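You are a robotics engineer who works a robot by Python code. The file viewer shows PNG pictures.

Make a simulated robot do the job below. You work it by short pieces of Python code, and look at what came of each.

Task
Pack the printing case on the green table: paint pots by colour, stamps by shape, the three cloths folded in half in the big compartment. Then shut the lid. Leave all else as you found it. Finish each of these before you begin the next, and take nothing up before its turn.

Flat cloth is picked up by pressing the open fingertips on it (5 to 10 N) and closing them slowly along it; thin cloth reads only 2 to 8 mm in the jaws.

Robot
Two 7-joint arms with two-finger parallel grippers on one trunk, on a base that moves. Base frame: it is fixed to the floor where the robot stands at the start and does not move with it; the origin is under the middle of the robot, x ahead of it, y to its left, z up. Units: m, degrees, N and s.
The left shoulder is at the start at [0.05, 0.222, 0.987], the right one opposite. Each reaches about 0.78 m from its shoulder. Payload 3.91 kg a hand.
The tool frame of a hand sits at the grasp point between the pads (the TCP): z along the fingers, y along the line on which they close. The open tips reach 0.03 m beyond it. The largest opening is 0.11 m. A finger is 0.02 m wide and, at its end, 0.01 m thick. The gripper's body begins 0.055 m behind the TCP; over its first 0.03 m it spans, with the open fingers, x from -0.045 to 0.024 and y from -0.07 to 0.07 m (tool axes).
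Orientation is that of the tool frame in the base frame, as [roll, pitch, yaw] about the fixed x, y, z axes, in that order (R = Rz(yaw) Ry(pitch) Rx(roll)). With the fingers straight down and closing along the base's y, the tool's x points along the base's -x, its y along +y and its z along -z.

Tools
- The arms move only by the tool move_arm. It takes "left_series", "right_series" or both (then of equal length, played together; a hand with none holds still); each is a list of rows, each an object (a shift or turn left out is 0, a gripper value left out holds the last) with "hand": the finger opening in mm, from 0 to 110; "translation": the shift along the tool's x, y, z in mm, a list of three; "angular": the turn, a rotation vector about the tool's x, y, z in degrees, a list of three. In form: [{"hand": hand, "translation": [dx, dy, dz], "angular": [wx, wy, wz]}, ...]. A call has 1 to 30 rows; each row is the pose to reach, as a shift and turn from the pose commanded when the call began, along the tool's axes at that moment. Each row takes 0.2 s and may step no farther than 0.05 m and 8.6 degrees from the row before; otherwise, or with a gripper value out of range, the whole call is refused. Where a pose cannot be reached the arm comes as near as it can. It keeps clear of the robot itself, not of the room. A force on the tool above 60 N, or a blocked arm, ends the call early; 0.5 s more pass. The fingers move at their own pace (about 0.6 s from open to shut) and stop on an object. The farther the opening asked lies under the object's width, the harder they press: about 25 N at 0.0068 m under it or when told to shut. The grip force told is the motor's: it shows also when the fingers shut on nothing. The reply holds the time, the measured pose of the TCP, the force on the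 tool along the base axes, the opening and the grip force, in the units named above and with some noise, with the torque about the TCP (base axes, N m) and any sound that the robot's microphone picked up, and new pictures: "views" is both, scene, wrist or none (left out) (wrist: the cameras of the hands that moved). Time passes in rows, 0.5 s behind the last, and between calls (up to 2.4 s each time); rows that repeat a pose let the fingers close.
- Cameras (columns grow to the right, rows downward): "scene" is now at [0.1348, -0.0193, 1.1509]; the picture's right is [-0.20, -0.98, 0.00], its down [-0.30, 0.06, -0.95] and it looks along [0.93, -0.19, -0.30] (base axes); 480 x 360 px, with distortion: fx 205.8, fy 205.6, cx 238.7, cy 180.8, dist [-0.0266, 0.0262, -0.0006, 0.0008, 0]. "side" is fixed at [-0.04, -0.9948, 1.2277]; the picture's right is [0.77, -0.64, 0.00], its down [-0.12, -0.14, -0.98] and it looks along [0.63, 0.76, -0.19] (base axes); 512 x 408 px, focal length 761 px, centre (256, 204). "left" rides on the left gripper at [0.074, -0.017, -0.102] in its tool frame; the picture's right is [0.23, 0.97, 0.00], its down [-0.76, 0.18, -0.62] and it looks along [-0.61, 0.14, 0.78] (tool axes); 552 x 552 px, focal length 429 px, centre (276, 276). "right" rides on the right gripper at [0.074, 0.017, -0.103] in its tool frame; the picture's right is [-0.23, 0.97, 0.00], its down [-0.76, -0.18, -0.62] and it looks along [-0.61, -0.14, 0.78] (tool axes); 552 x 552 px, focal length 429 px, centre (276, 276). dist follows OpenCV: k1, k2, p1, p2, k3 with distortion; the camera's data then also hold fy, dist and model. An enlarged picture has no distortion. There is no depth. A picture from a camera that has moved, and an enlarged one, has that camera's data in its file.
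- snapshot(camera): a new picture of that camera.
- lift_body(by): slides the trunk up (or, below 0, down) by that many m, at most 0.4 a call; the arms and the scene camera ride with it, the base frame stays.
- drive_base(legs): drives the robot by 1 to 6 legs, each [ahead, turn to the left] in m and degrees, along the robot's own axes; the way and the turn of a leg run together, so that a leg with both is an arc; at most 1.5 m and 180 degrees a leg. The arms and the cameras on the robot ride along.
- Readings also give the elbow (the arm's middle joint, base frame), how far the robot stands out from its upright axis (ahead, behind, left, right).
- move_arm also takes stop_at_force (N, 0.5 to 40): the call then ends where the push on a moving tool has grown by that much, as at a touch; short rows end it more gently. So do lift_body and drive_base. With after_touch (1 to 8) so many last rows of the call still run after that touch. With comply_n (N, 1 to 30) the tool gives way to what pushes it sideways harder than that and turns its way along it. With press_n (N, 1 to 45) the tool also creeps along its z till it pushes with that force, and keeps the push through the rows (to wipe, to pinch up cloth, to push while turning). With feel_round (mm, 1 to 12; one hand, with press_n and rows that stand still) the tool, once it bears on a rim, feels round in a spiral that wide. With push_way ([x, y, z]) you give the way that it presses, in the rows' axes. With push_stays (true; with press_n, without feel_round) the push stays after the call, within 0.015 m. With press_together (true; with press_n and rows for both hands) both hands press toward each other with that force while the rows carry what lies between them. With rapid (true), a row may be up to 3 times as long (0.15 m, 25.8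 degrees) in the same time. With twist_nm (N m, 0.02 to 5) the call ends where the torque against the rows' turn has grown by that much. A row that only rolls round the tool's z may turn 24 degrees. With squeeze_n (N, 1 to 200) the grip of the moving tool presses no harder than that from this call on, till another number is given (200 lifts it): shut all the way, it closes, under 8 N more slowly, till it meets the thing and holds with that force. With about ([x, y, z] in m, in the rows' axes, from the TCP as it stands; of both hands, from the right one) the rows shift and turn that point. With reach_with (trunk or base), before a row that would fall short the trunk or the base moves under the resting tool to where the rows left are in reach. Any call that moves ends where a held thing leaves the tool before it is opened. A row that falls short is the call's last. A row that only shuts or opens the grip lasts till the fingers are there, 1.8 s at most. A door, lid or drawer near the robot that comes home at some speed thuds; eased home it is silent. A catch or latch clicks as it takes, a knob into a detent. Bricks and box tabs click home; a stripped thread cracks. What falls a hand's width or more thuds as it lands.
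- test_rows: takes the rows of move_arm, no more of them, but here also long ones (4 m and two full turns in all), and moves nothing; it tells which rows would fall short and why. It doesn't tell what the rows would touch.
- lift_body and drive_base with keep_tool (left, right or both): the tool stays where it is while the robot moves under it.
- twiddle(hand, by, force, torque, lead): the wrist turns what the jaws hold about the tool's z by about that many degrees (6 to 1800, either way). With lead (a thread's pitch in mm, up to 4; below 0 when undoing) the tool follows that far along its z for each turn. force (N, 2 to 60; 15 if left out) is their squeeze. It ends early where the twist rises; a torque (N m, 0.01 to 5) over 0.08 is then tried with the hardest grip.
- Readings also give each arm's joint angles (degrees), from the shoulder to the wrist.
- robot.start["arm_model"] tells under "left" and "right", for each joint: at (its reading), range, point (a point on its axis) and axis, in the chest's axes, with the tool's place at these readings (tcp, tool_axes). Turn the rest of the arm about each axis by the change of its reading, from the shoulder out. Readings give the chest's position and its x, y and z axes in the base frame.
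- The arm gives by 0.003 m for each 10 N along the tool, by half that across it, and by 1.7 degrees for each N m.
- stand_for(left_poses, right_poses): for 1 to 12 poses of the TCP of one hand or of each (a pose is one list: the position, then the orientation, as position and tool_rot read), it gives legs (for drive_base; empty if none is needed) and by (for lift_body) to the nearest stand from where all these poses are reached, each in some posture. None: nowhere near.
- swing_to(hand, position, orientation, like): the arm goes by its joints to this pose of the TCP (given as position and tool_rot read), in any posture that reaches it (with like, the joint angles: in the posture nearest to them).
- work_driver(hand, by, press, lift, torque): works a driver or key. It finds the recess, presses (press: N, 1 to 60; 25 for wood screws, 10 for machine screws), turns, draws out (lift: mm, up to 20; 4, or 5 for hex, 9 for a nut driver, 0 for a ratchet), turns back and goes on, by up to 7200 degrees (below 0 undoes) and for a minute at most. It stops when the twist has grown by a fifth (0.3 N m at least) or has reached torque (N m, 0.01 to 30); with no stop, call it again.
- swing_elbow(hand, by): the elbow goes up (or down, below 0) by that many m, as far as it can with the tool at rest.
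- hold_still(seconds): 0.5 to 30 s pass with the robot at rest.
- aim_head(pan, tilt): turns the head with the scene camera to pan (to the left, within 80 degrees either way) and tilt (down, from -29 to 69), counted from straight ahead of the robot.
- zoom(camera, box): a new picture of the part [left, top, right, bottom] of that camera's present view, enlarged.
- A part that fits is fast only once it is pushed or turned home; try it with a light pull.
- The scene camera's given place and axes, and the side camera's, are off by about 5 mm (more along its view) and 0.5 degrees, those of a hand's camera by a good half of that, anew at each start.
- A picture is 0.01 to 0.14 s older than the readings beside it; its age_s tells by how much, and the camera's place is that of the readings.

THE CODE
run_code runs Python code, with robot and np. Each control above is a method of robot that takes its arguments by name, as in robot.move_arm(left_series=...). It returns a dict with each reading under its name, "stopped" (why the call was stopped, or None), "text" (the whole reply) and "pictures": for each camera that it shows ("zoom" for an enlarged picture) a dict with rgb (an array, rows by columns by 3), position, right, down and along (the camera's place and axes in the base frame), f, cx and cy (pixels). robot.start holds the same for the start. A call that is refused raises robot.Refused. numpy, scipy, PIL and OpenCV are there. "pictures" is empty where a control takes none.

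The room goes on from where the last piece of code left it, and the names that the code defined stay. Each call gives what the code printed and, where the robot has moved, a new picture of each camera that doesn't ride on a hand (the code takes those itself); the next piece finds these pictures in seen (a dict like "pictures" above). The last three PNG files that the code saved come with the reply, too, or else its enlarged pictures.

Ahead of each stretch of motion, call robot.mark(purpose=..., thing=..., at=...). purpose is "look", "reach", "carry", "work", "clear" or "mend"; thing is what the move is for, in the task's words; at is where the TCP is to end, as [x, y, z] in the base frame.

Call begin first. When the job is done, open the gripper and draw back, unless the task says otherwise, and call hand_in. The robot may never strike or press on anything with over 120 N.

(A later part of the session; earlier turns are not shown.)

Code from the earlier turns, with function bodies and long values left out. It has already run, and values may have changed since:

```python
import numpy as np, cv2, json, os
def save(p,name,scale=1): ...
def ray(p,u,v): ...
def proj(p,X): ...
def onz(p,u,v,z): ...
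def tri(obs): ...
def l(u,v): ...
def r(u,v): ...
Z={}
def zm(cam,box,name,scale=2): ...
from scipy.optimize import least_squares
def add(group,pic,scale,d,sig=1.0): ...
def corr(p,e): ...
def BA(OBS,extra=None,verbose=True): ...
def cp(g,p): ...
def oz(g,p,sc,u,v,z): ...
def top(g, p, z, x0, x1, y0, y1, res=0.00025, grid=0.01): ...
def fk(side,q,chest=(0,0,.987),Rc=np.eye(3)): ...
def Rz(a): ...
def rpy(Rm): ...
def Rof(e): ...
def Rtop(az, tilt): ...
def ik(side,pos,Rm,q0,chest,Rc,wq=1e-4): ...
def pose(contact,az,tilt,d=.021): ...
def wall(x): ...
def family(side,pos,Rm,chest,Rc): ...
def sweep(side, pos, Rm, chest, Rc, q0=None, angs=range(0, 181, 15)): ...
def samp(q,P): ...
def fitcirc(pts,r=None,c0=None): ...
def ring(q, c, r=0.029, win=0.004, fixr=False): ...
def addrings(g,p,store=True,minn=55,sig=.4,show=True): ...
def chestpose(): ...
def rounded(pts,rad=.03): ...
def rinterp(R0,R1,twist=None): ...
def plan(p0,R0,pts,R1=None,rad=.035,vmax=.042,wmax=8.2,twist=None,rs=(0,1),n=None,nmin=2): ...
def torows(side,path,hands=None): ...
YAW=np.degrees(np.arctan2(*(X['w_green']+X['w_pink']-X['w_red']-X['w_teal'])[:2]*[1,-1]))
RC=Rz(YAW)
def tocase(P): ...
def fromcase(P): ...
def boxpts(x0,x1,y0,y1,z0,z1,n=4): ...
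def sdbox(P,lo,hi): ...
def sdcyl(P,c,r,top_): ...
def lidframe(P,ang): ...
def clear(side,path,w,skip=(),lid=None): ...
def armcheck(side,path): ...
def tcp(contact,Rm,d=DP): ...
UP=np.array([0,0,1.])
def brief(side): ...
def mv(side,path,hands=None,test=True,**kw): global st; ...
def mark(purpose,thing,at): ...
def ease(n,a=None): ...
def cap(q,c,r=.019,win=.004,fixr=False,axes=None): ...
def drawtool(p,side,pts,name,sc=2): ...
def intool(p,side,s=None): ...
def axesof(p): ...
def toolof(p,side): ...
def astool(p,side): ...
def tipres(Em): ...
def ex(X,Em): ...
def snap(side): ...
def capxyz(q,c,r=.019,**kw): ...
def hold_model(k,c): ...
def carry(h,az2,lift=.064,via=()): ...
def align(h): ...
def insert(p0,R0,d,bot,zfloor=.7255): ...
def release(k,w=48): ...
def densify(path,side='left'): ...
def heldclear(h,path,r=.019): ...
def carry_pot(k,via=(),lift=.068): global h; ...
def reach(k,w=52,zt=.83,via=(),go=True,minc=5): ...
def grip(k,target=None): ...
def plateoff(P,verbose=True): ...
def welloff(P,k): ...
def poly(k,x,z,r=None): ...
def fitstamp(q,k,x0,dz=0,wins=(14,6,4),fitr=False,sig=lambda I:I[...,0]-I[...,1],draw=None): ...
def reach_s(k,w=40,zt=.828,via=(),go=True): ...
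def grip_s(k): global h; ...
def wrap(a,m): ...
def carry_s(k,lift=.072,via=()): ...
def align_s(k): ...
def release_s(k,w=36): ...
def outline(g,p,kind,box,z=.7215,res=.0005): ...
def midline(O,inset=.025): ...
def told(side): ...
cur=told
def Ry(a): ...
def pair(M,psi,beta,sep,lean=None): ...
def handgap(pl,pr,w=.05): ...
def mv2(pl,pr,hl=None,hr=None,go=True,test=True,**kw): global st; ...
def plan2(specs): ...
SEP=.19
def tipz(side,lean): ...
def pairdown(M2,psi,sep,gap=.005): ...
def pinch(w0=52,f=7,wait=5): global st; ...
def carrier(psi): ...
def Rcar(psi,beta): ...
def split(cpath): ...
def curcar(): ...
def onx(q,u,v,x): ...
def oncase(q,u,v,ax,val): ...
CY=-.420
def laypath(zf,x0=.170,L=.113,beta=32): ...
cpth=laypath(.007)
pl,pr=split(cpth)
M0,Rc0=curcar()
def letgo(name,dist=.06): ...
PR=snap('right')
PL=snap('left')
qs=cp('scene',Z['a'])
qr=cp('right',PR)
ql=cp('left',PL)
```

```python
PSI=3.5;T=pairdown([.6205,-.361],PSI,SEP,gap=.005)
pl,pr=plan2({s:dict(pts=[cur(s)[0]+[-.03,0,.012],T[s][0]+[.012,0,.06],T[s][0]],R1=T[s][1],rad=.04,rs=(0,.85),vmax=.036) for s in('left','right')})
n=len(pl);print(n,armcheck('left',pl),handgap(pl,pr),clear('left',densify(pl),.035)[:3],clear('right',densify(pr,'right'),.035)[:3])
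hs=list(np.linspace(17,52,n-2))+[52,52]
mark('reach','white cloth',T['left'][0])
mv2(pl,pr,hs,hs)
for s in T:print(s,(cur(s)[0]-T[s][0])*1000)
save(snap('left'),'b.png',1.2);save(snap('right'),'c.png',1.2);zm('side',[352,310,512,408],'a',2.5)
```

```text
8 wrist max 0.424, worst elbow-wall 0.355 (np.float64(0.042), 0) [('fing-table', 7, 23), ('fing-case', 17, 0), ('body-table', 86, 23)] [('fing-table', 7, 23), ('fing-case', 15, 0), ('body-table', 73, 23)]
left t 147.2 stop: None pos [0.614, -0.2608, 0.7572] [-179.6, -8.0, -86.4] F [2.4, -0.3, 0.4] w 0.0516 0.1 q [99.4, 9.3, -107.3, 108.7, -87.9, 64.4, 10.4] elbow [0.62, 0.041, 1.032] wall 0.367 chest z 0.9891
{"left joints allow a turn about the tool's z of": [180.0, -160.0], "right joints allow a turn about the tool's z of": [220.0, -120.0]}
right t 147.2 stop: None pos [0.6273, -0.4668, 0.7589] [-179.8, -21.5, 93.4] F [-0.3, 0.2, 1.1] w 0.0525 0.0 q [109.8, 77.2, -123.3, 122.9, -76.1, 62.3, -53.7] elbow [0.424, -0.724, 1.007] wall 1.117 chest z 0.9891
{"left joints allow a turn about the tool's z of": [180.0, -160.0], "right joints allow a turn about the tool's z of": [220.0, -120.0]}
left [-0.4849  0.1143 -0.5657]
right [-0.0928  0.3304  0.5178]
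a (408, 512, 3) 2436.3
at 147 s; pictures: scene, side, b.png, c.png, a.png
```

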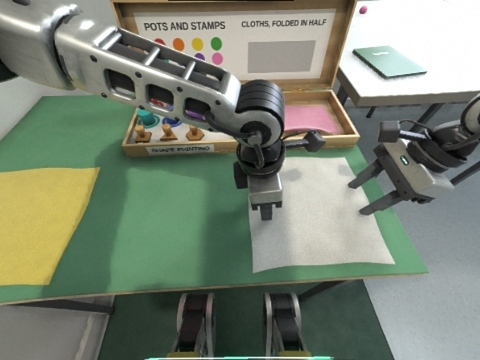

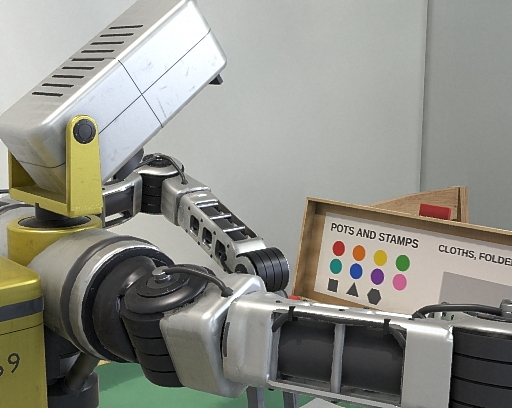

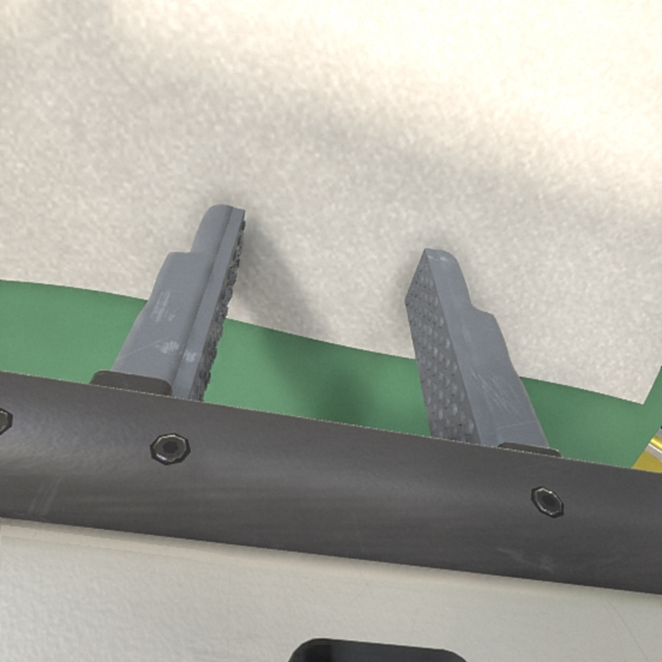

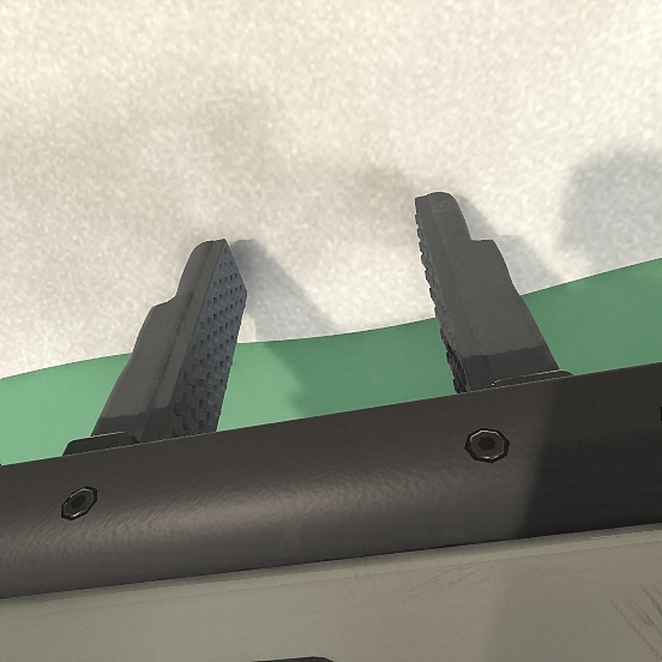

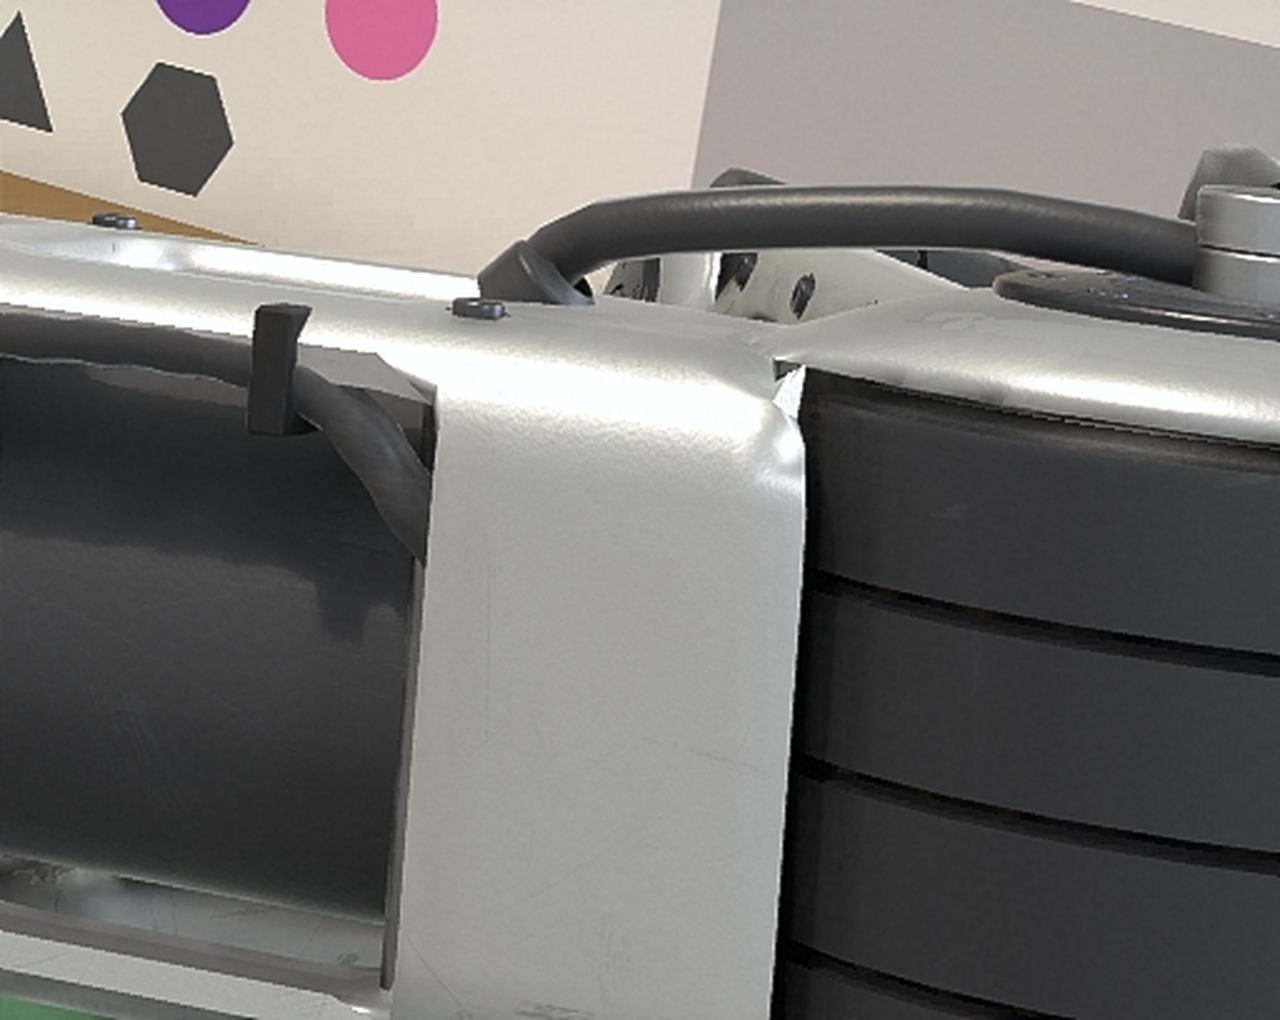

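```python
mark('work','white cloth',T['left'][0]-UP*.005)
pinch()
save(snap('left'),'b.png',1.2);save(snap('right'),'c.png',1.2);zm('scene',[225,130,425,280],'a')
```

```text
left t 154.7 stop: None pos [0.6151, -0.2627, 0.7525] [-179.6, -8.1, -86.4] F [1.9, 1.2, 6.7] w 0.0025 10.2 q [98.7, 8.9, -107.6, 107.9, -88.4, 64.2, 10.2] elbow [0.621, 0.039, 1.028] wall 0.369 chest z 0.9891
{"left joints allow a turn about the tool's z of": [180.0, -160.0], "right joints allow a turn about the tool's z of": [220.0, -120.0]}
right t 154.7 stop: None pos [0.6267, -0.4635, 0.753] [179.6, -21.4, 93.8] F [-1.7, -0.4, 7.3] w 0.0027 6.9 q [108.7, 76.6, -123.4, 123.2, -77.4, 60.8, -53.2] elbow [0.427, -0.723, 1.006] wall 1.116 chest z 0.9891
{"left joints allow a turn about the tool's z of": [180.0, -160.0], "right joints allow a turn about the tool's z of": [220.0, -120.0]}
a (358, 480, 3) 488.4
at 155 s; pictures: scene, side, b.png, c.png, a.png
```

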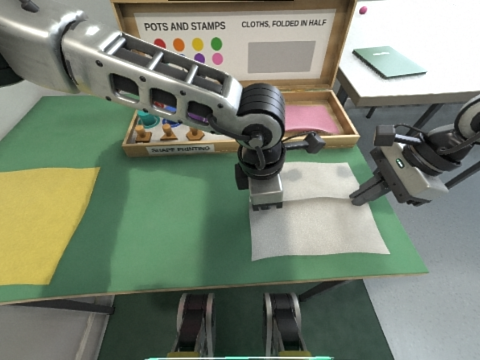

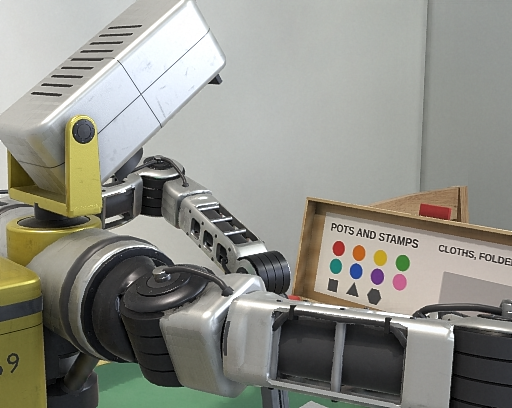

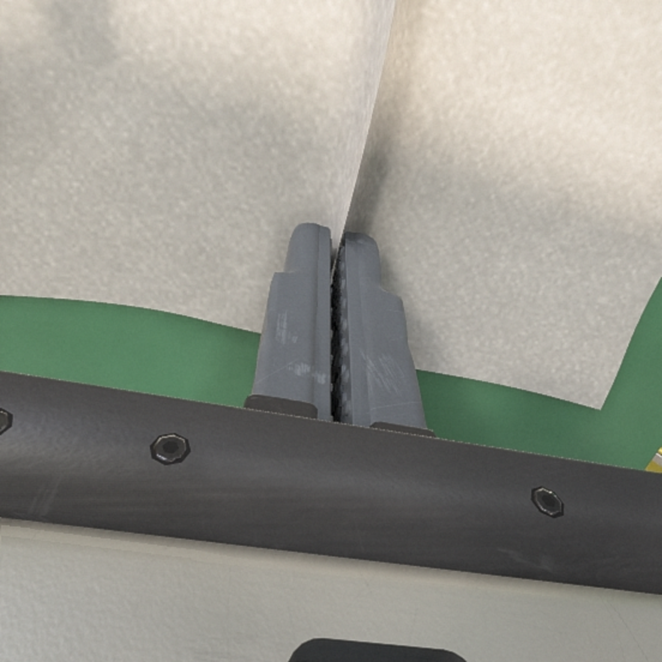

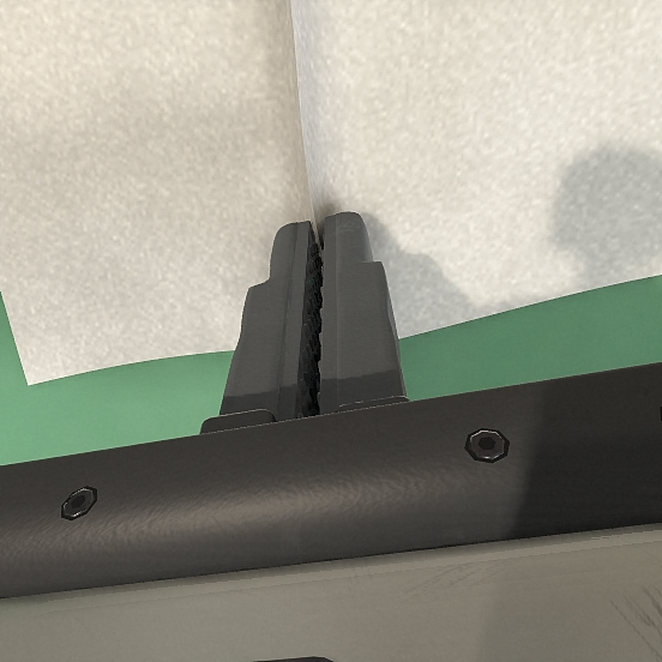

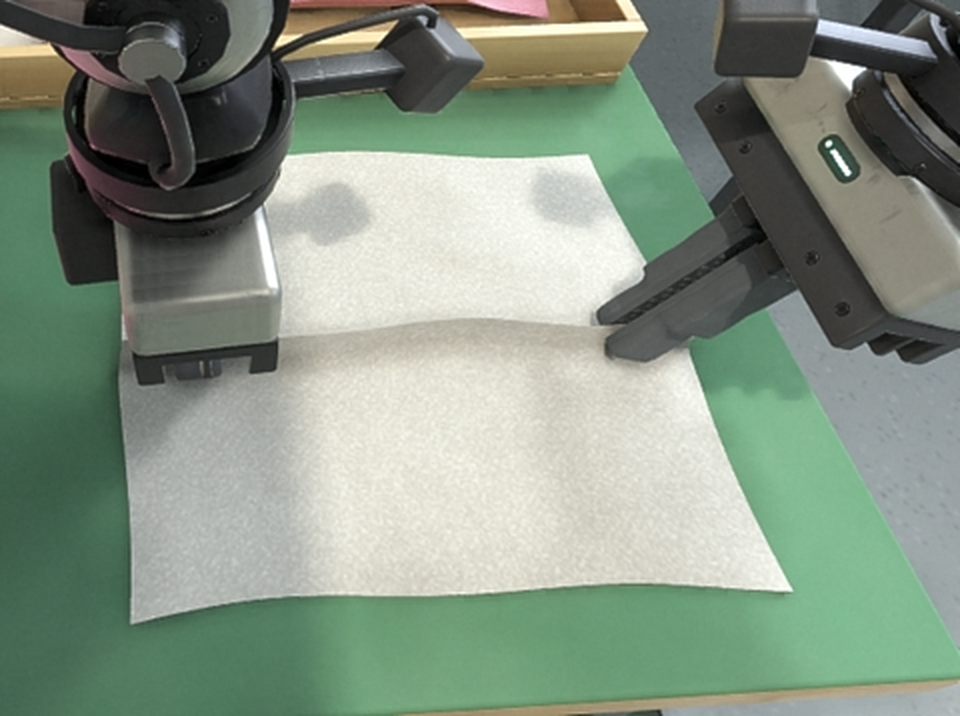

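```python
M0,REL=carrier(PSI);print(M0)
def liftcarry(name,x0,via=()):
    far=fromcase([x0,CY,.146])
    P_,s_=rounded([M0,M0+UP*.176]+list(via)+[fromcase([.115,CY,.176]),far],.05)
    cpth=plan(M0,Rcar(PSI,0),[M0+UP*.176]+list(via)+[fromcase([.115,CY,.176]),far],Rcar(YAW,32),rad=.055,vmax=.028,rs=(.19/s_[-1],1))
    pl,pr=split(cpth);print(len(pl),armcheck('left',pl),armcheck('right',pr),clear('left',pl[2:],.004)[:2],clear('right',pr[2:],.004)[:2])
    mark('carry',name,split([(fromcase([x0-.11,CY,.024]),Rcar(YAW,32))])[0][0][0])
    mv2(pl,pr,0,0)
liftcarry('white cloth',.172)
zm('scene',[215,30,385,160],'a');zm('side',[312,240,512,408],'b',2);save(snap('right'),'c.png',1.3)
M0,Rc0=curcar();print(tocase(M0))
```

```text
[ 0.6206 -0.3601  0.7237]
20 wrist max 0.555, worst elbow-wall 0.355 wrist max 0.525, worst elbow-wall 0.654 [('fing-lid', 44, 17), ('fing-table', 56, 0)] [('fing-lid', 44, 17), ('body-lid', 51, 17)]
left t 159.2 stop: None pos [0.9281, -0.247, 0.8864] [-147.5, -6.8, -90.1] F [-1.9, 1.2, -2.7] w 0.0025 9.0 q [101.8, -3.8, -102.4, 46.7, -94.3, 63.0, -34.8] elbow [0.618, -0.028, 1.046] wall 0.436 chest z 0.99
{"left joints allow a turn about the tool's z of": [130.0, -210.0], "right joints allow a turn about the tool's z of": [270.0, -90.0]}
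right t 159.2 stop: None pos [0.9442, -0.4479, 0.8855] [146.4, -18.0, 105.9] F [1.3, -0.8, 1.5] w 0.0026 6.3 q [101.5, 39.1, -103.0, 59.5, -64.4, 54.7, -84.7] elbow [0.58, -0.607, 1.034] wall 1.012 chest z 0.99
{"left joints allow a turn about the tool's z of": [130.0, -210.0], "right joints allow a turn about the tool's z of": [270.0, -90.0]}
a (358, 480, 3) 562.9
b (408, 512, 3) 1849.0
[ 0.1726 -0.4203  0.141 ]
at 160 s; pictures: scene, side, a.png, b.png, c.png
```

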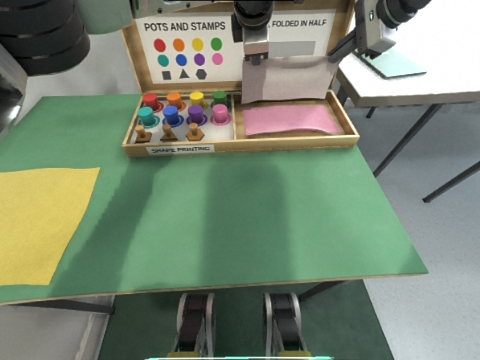

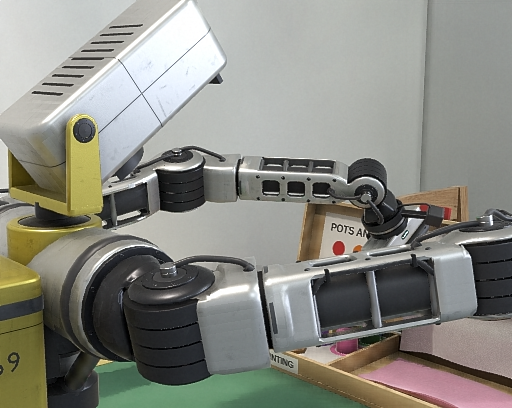

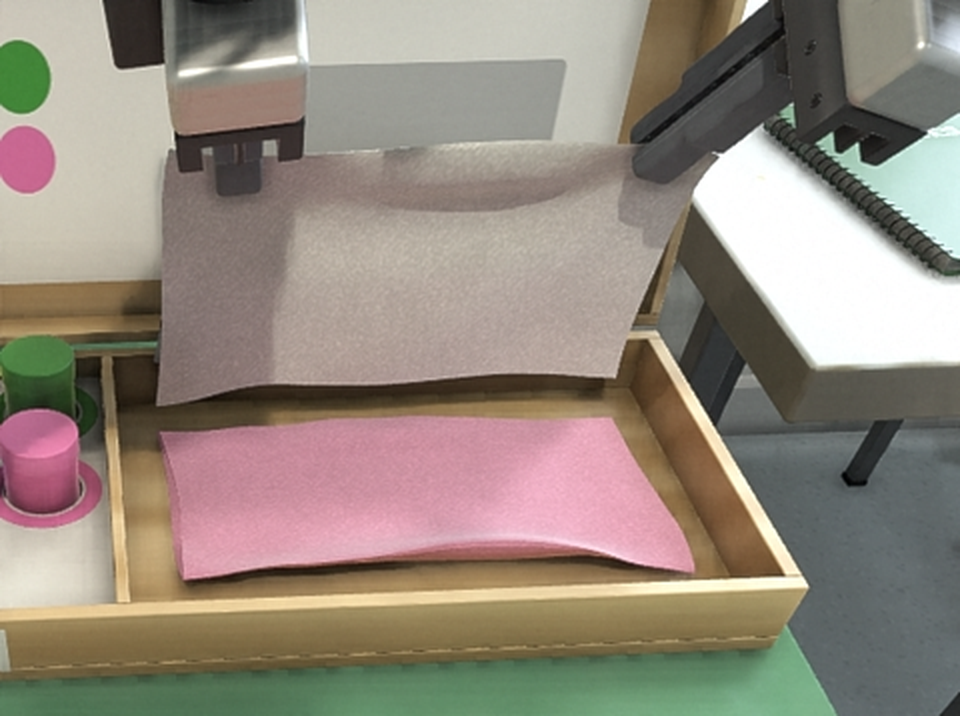

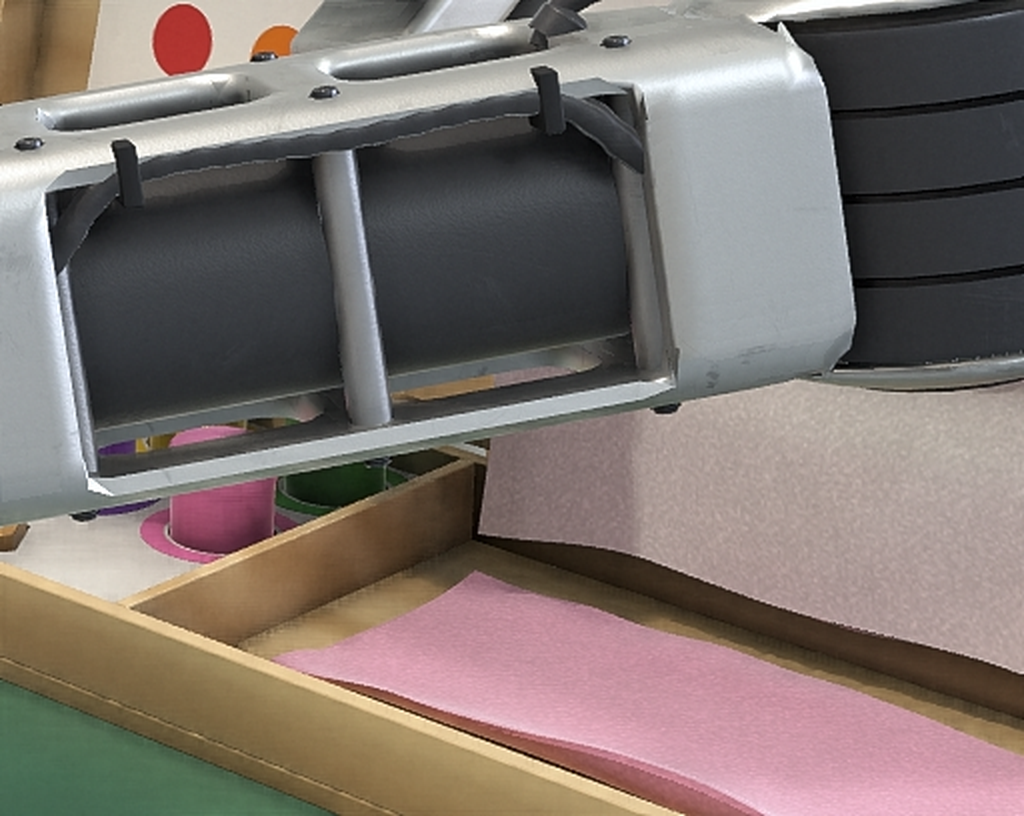

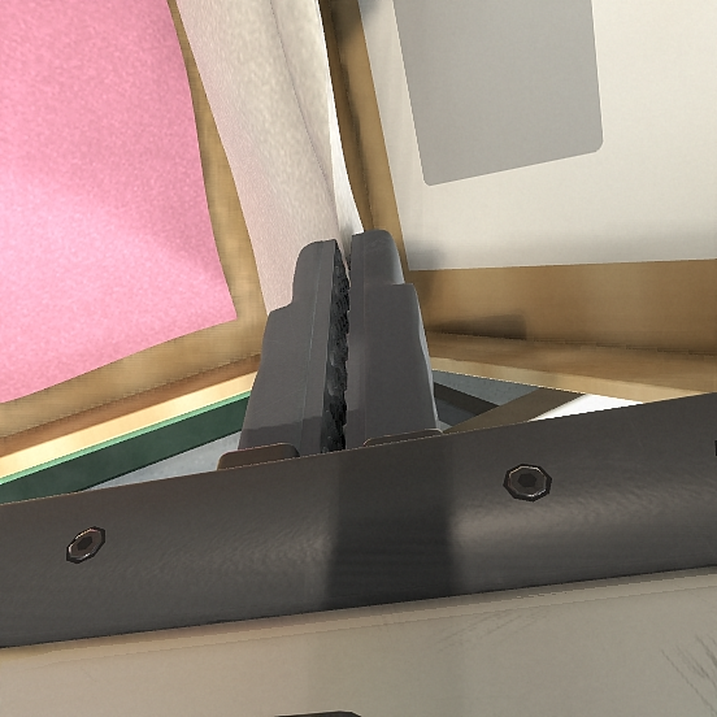

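```python
cpth=laypath(.013,x0=.181);pl,pr=split(cpth)
print(len(pl),clear('left',pl,.004)[:3],clear('right',pr,.004)[:3])
mv2(pl,pr,0,0)
M0,Rc0=curcar();print(tocase(M0))
zm('scene',[215,50,385,180],'a');save(snap('left'),'c.png',1.3);save(snap('right'),'b.png',1.3)
```

```text
13 [('fing-table', 17, 12), ('fing-case', 28, 12), ('body-case', 31, 12)] [('fing-table', 17, 12), ('body-case', 24, 12), ('fing-case', 27, 12)]
left t 163.1 stop: None pos [0.8268, -0.254, 0.7693] [-147.5, -6.8, -90.0] F [2.2, 0.1, -0.5] w 0.0025 9.6 q [98.8, 4.4, -113.5, 81.9, -112.2, 57.1, 0.3] elbow [0.623, 0.016, 1.027] wall 0.392 chest z 0.9897
{"left joints allow a turn about the tool's z of": [170.0, -210.0], "right joints allow a turn about the tool's z of": [250.0, -100.0]}
right t 163.1 stop: None pos [0.8401, -0.4553, 0.7697] [145.8, -17.9, 106.0] F [0.2, -0.7, 1.2] w 0.0026 6.4 q [98.8, 57.3, -115.4, 93.7, -81.4, 33.9, -67.5] elbow [0.517, -0.676, 1.008] wall 1.076 chest z 0.9897
{"left joints allow a turn about the tool's z of": [170.0, -210.0], "right joints allow a turn about the tool's z of": [250.0, -100.0]}
[ 0.07   -0.4198  0.0246]
a (358, 480, 3) 563.2
at 163 s; pictures: scene, side, a.png, c.png, b.png
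```

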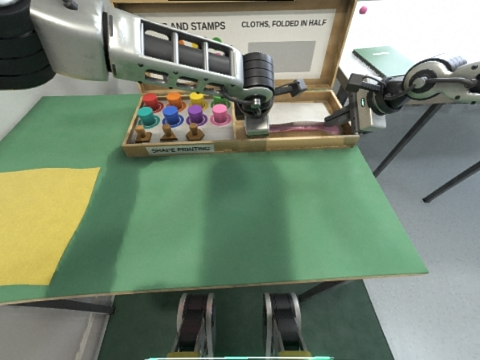

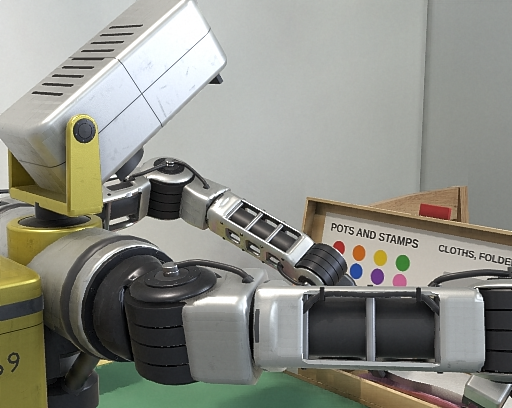

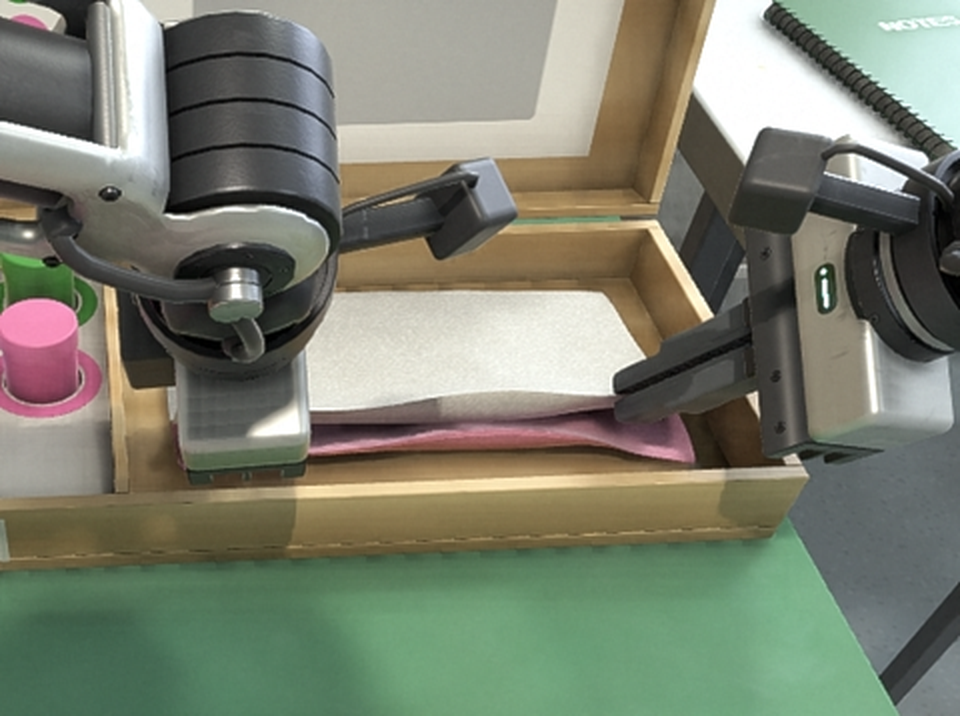

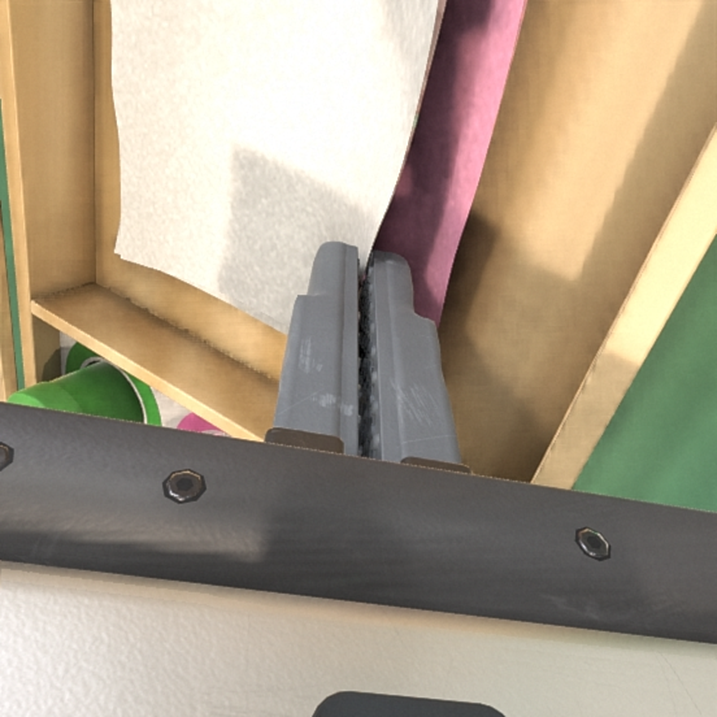

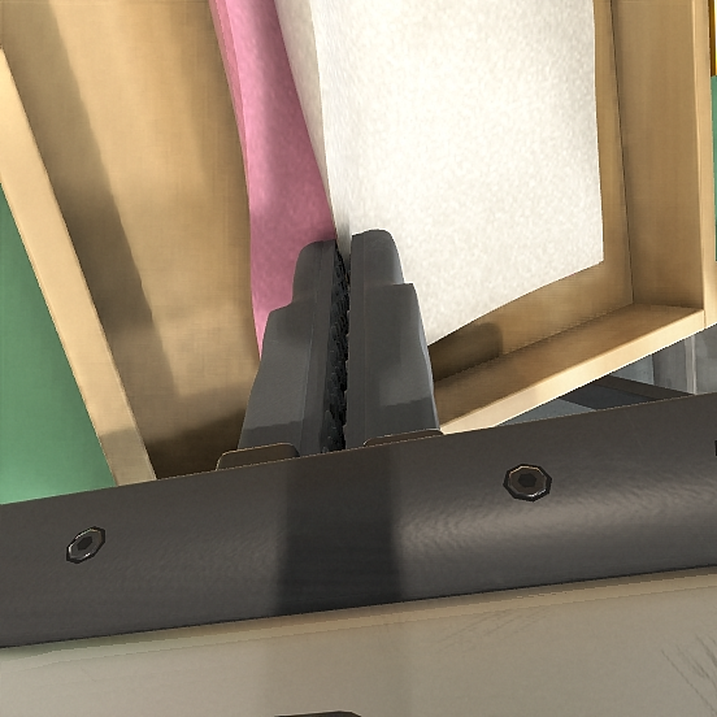

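```python
letgo('white cloth')
zm('scene',[215,50,385,180],'a')
PSI=4.6;Ty=pairdown([.578,.228],PSI,SEP);print(armcheck('left',[Ty['left']]),armcheck('right',[Ty['right']]))
Tq=pairdown([.602,-.075],PSI,SEP);print(armcheck('left',[Tq['left']]))
wait=np.array([.765,.19,.85])
pl,pr=plan2(dict(left=dict(pts=[cur('left')[0]+[-.025,.03,.035],[.75,0,.86],wait],R1=Tq['left'][1],rad=.05,rs=(0,.9)),
  right=dict(pts=[cur('right')[0]+[-.06,.0,.02],[.60,-.12,.83],Ty['right'][0]+[0,-.02,.04],Ty['right'][0]],R1=Ty['right'][1],rad=.09,rs=(0,.7))))
print(len(pl),armcheck('left',pl),armcheck('right',pr),handgap(pl,pr),clear('left',densify(pl),.03)[:3],clear('right',densify(pr,'right'),.03)[:3])
mv2(pl,pr,52,52,go=False)
```

```text
[('fing-table', 14, 0), ('fing-case', 20, 3)] [('fing-table', 13, 0), ('fing-case', 19, 3)]
left t 164.9 stop: None pos [0.7909, -0.2573, 0.8187] [-147.5, -6.8, -90.0] F [0.7, 2.4, -1.4] w 0.0175 0.0 q [105.2, 6.9, -109.8, 91.9, -109.4, 63.3, 4.2] elbow [0.616, 0.028, 1.061] wall 0.380 chest z 0.9897
{"left joints allow a turn about the tool's z of": [180.0, -200.0], "right joints allow a turn about the tool's z of": [240.0, -110.0]}
right t 164.9 stop: None pos [0.8054, -0.4585, 0.8181] [145.8, -17.9, 106.0] F [2.0, -0.4, 0.6] w 0.0166 0.0 q [105.9, 64.6, -114.2, 104.2, -84.6, 40.9, -62.0] elbow [0.484, -0.697, 1.021] wall 1.095 chest z 0.9897
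{"left joints allow a turn about the tool's z of": [180.0, -200.0], "right joints allow a turn about the tool's z of": [240.0, -110.0]}
a (358, 480, 3) 563.2
wrist max 0.425, worst elbow-wall 0.083 wrist max 0.558, worst elbow-wall 0.536
wrist max 0.272, worst elbow-wall 0.108
19 wrist max 0.486, worst elbow-wall 0.137 wrist max 0.558, worst elbow-wall 0.527 (np.float64(0.042), 4) [('fing-case', 24, 0), ('fing-sq', 53, 36), ('fing-tri', 55, 27)] [('fing-table', 7, 56), ('fing-case', 22, 0), ('body-table', 73, 56)]
right hand would fall short: row 17, 18, 19 (row 17: joint 2 at its end (1 is at the shoulder); short by 0.037 m and 0.0 degrees; no clear posture reaches the last pose from here; it does with the tool turned by [30.0, 3.0, 0.0] degrees about the base axes; with reach_with the robot looks for a place from which the rows are in reach)
at 165 s; pictures: scene, side, a.png
```

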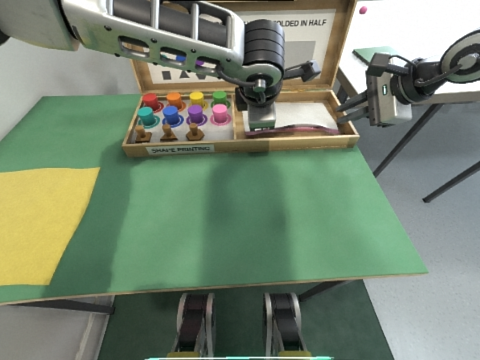

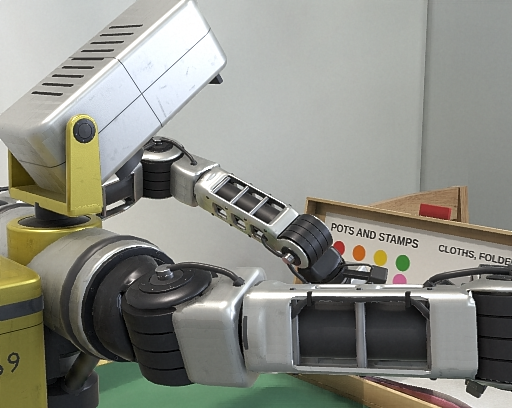

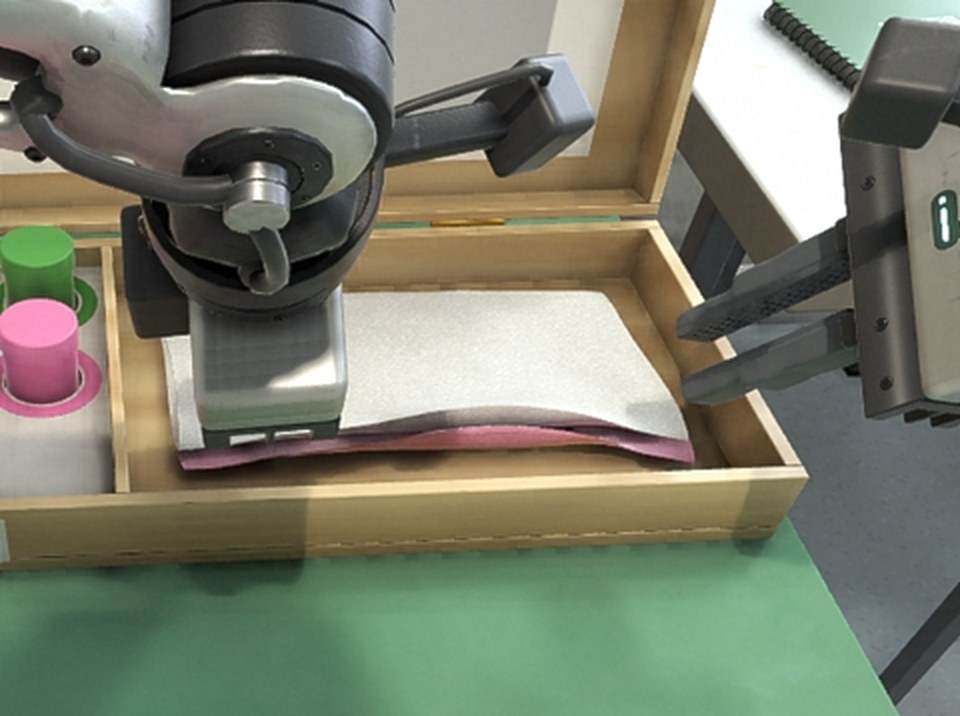

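```python
Rs_=Rz(PSI)@Rtop(-90,-20);tip0=np.array([.586,.130,.7215+.0034+.005]);ps=tip0-Rs_[:,2]*.03
p0,R0=cur('left')
path=plan(p0,R0,[p0+[-.05,.01,.015],[.61,.04,.83],ps+[0,-.005,.04],ps],Rs_,rad=.08,rs=(0,.75))
n=len(path);print(n,armcheck('left',path),clear('left',densify(path),.06)[:3],handgap(path,[cur('right')]*n))
dl=Rz(PSI)@np.array([0,-.30,0]);print(armcheck('left',[(ps+dl*t,Rs_) for t in np.linspace(0,1,10)]))
print(robot.test_rows(left_series=torows('left',path+[(ps+dl*t,Rs_) for t in(.2,.4,.6,.8,1)],90))['text'])
mark('reach','yellow cloth',ps)
mv('left',path,list(np.linspace(17,90,n-3))+[90]*3)
print((cur('left')[0]-ps)*1000);save(snap('left'),'a.png',1.3)
```

```text
14 wrist max 0.429, worst elbow-wall 0.107 [('fing-table', 6, 41), ('fing-case', 15, 0), ('fing-hex', 68, 14)] (np.float64(0.041), 0)
wrist max 0.385, worst elbow-wall 0.107
every row is in reach
left t 168.1 stop: None pos [0.5883, 0.1216, 0.7569] [-179.8, 20.1, -85.3] F [2.6, -0.4, 0.2] w 0.0895 0.0 q [110.7, 70.2, -125.7, 131.8, -104.6, 91.5, -25.2] elbow [0.434, 0.282, 1.019] wall 0.112 chest z 0.9893
{"left joints allow a turn about the tool's z of": [150.0, -200.0]}
[ 1.4981  0.9187 -1.2537]
at 168 s; pictures: scene, side, a.png
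```

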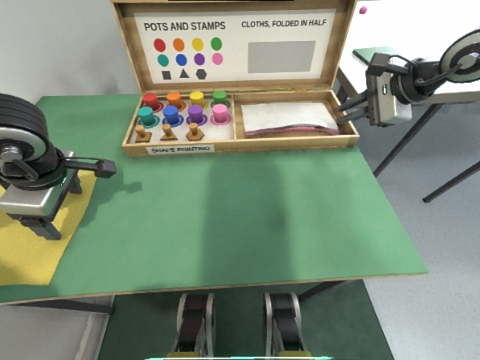

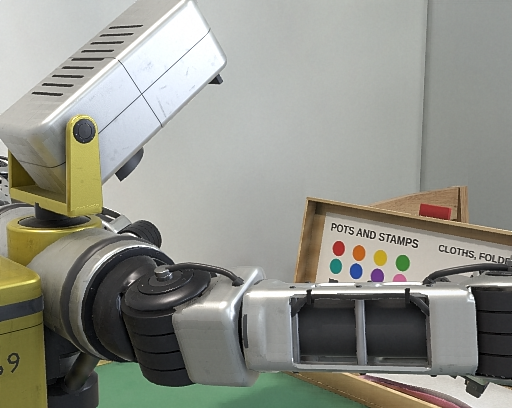

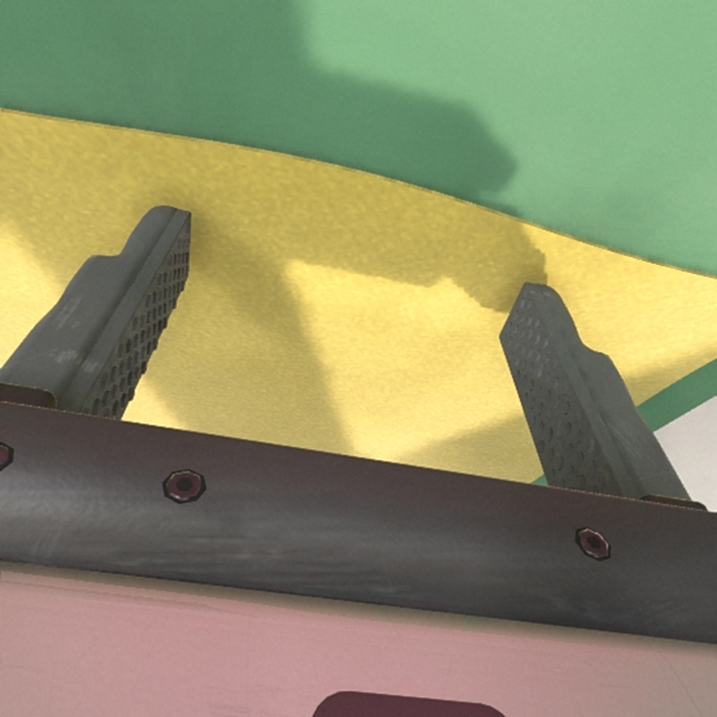

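```python
p0,R0=cur('left');dl=Rz(YAW)@np.array([.005,-.30,0])
path=[(p0,R0)]*4+plan(p0,R0,[p0+dl],vmax=.022)
mark('carry','yellow cloth',p0+dl-UP*.004)
pw=[float(x) for x in R0.T@-UP]
mv('left',path,None,press_n=5,push_way=pw)
save(snap('left'),'b.png',1.3);zm('scene',[55,140,275,305],'a')
```

```text
left t 172.6 stop: None pos [0.6135, -0.1758, 0.7531] [180.0, 20.6, -85.5] F [1.8, 4.3, 6.6] w 0.0895 0.0 q [95.3, 8.1, -106.2, 105.3, -85.6, 94.1, 9.1] elbow [0.623, 0.035, 1.011] wall 0.373 chest z 0.9893
{"left joints allow a turn about the tool's z of": [180.0, -160.0]}
a (358, 480, 3) 443.4
at 173 s; pictures: scene, side, b.png, a.png
```

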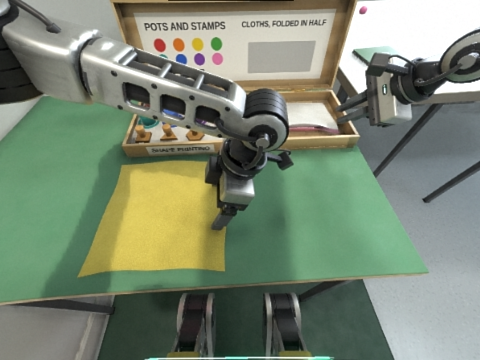

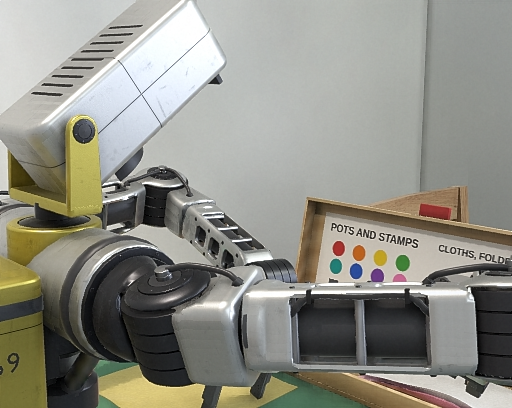

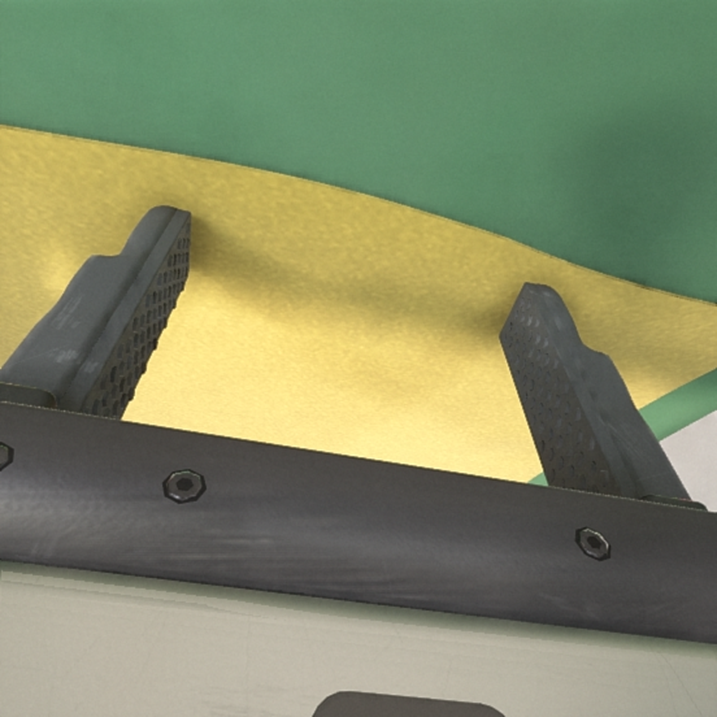

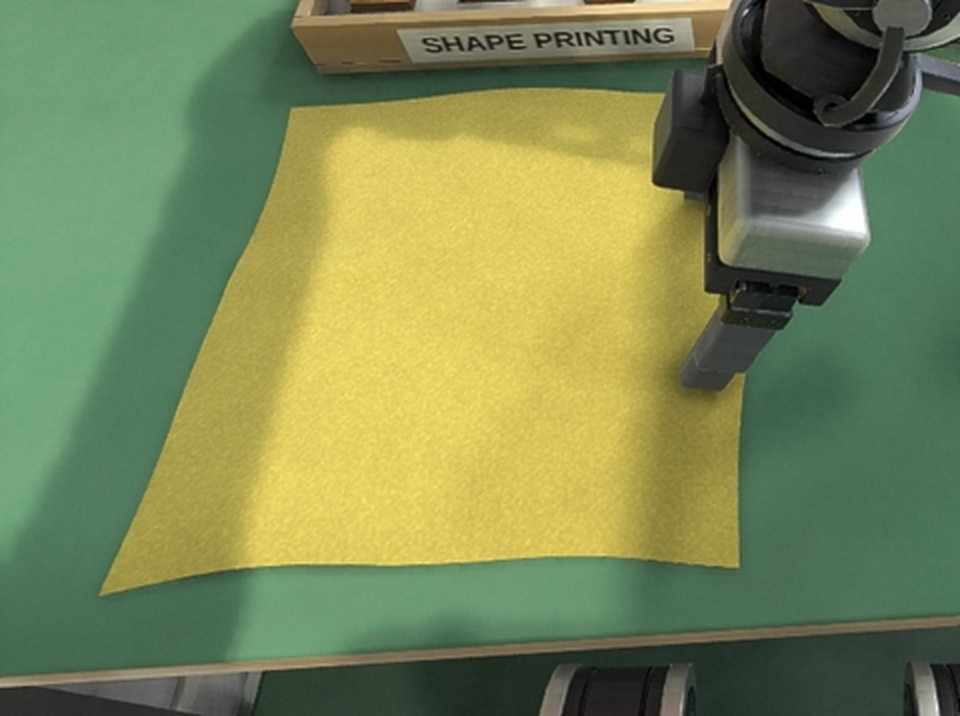

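```python
from scipy.spatial import cKDTree
Oy=outline('scene',Z['s2_y'],'y',(.428,.73,.085,.38));ml=midline(Oy)
q=cp('scene',Z['a']);res_=.0005;x0,x1,y0,y1=.455,.745,-.22,.085
Tt=top('scene',Z['a'],.7215,x0,x1,y0,y1,res_).astype(float);m=((Tt[...,0]-Tt[...,2])/(Tt.sum(-1)+1)>.16)&((Tt[...,0]-Tt[...,1])/(Tt.sum(-1)+1)>-.045)
m=cv2.morphologyEx(m.astype(np.uint8),cv2.MORPH_OPEN,np.ones((5,5)));c_=max(cv2.findContours(m,cv2.RETR_EXTERNAL,cv2.CHAIN_APPROX_NONE)[0],key=len)[:,0]
On=np.stack([x1-c_[:,1]*res_,y1-c_[:,0]*res_],1);On=On[~((On[:,1]<-.12)&(On[:,0]>.55))]
cen=Oy.mean(0);tr=cKDTree(Oy)
def fw(x,P):return (P-cen)@Rz(x[2])[:2,:2].T+cen+x[:2]
def bw(x,P):return (P-cen-x[:2])@Rz(x[2])[:2,:2]+cen
s=least_squares(lambda x:tr.query(bw(x,On))[0]*1000,[.027,-.295,-1],x_scale=[.001,.001,.3],loss='soft_l1',diff_step=1e-3);print(s.x,np.median(s.fun))
pL,pR=fw(s.x,np.array([ml[0][0][0],ml[0][1][0]]));print(pL,pR)
PSI=float(np.degrees(np.arctan2(-(pL-pR)[0],(pL-pR)[1])));My=(pL+pR)/2+[-.001,0];print(PSI,My)
T=pairdown(My,PSI,SEP)
pl0=cur('left')[0];pr0=cur('right')[0]
pl,pr=plan2(dict(left=dict(pts=[pl0+UP*.035,T['left'][0]+UP*.035,T['left'][0]],R1=T['left'][1],rad=.03,rs=(.1,.85),vmax=.036),
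   right=dict(pts=[pr0+[-.07,0,.015],[.63,-.40,.83],T['right'][0]+[0,-.02,.045],T['right'][0]],R1=T['right'][1],rad=.07,rs=(0,.8))))
n=len(pl);print(n,armcheck('left',pl),handgap(pl,pr),clear('left',densify(pl),.07)[:2],clear('right',densify(pr,'right'),.03)[:3])
mv2(pl,pr,52,52,go=False)
```

```text
[ 0.0281 -0.2944 -1.8312] 1.2144925120806305
[0.6017 0.0362] [ 0.612  -0.1688]
2.8674275489549186 [ 0.6059 -0.0663]
13 wrist max 0.386, worst elbow-wall 0.107 (np.float64(0.044), 12) [('fing-table', 4, 0), ('body-table', 79, 0)] [('fing-table', 7, 38), ('fing-case', 21, 0), ('body-table', 73, 38)]
at 173 s; pictures: scene, side
```

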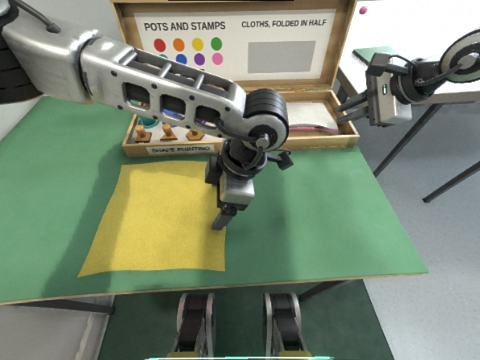

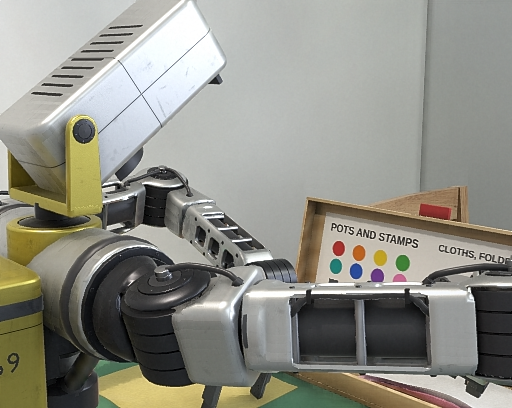

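```python
for yy in(.036,0,-.06,-.11):
    m=abs(On[:,1]-yy)<.008;a,b=On[m&(On[:,0]>.6),0].mean(),On[m&(On[:,0]<.6),0].mean();print(yy,(a+b)/2,a-b)
T=pairdown(My,PSI,SEP,gap=.006)
pl,pr=plan2(dict(left=dict(pts=[pl0+UP*.038,T['left'][0]+UP*.035,T['left'][0]],R1=T['left'][1],rad=.025,rs=(.1,.85),vmax=.036),
   right=dict(pts=[pr0+[-.07,0,.015],[.63,-.40,.83],T['right'][0]+[0,-.02,.045],T['right'][0]],R1=T['right'][1],rad=.07,rs=(0,.8))))
n=len(pl)
mark('reach','yellow cloth',T['left'][0])
mv2(pl,pr,[None]*3+list(np.linspace(90,52,n-5))+[52,52],list(np.linspace(17,52,n-2))+[52,52])
for s in T:print(s,(cur(s)[0]-T[s][0])*1000)
save(snap('left'),'b.png',1.2);save(snap('right'),'c.png',1.2);zm('scene',[55,140,275,305],'a')
```

```text
0.036 0.6005156249999999 0.24543749999999986
0 0.6059206912878787 0.24431013257575762
-0.06 0.6110530303030303 0.2510757575757576
-0.11 0.6121451612903227 0.24580645161290354
left t 175.7 stop: None pos [0.601, 0.0323, 0.756] [-179.7, -8.4, -87.1] F [1.8, 0.6, -1.6] w 0.052 0.0 q [92.4, 73.3, -102.8, 130.8, -92.3, 74.3, -31.2] elbow [0.426, 0.287, 0.988] wall 0.106 chest z 0.9881
{"left joints allow a turn about the tool's z of": [140.0, -200.0], "right joints allow a turn about the tool's z of": [170.0, -170.0]}
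right t 175.7 stop: None pos [0.6103, -0.1726, 0.7591] [-180.0, -20.9, 92.9] F [0.0, -0.4, 0.5] w 0.0516 0.0 q [103.0, 18.0, -113.2, 115.9, -88.3, 46.7, 4.0] elbow [0.622, -0.508, 1.045] wall 0.916 chest z 0.9881
{"left joints allow a turn about the tool's z of": [140.0, -200.0], "right joints allow a turn about the tool's z of": [170.0, -170.0]}
left [ 0.0412 -1.6071 -2.7391]
right [-1.2706 -0.2079 -0.3266]
a (358, 480, 3) 443.4
at 176 s; pictures: scene, side, b.png, c.png, a.png
```

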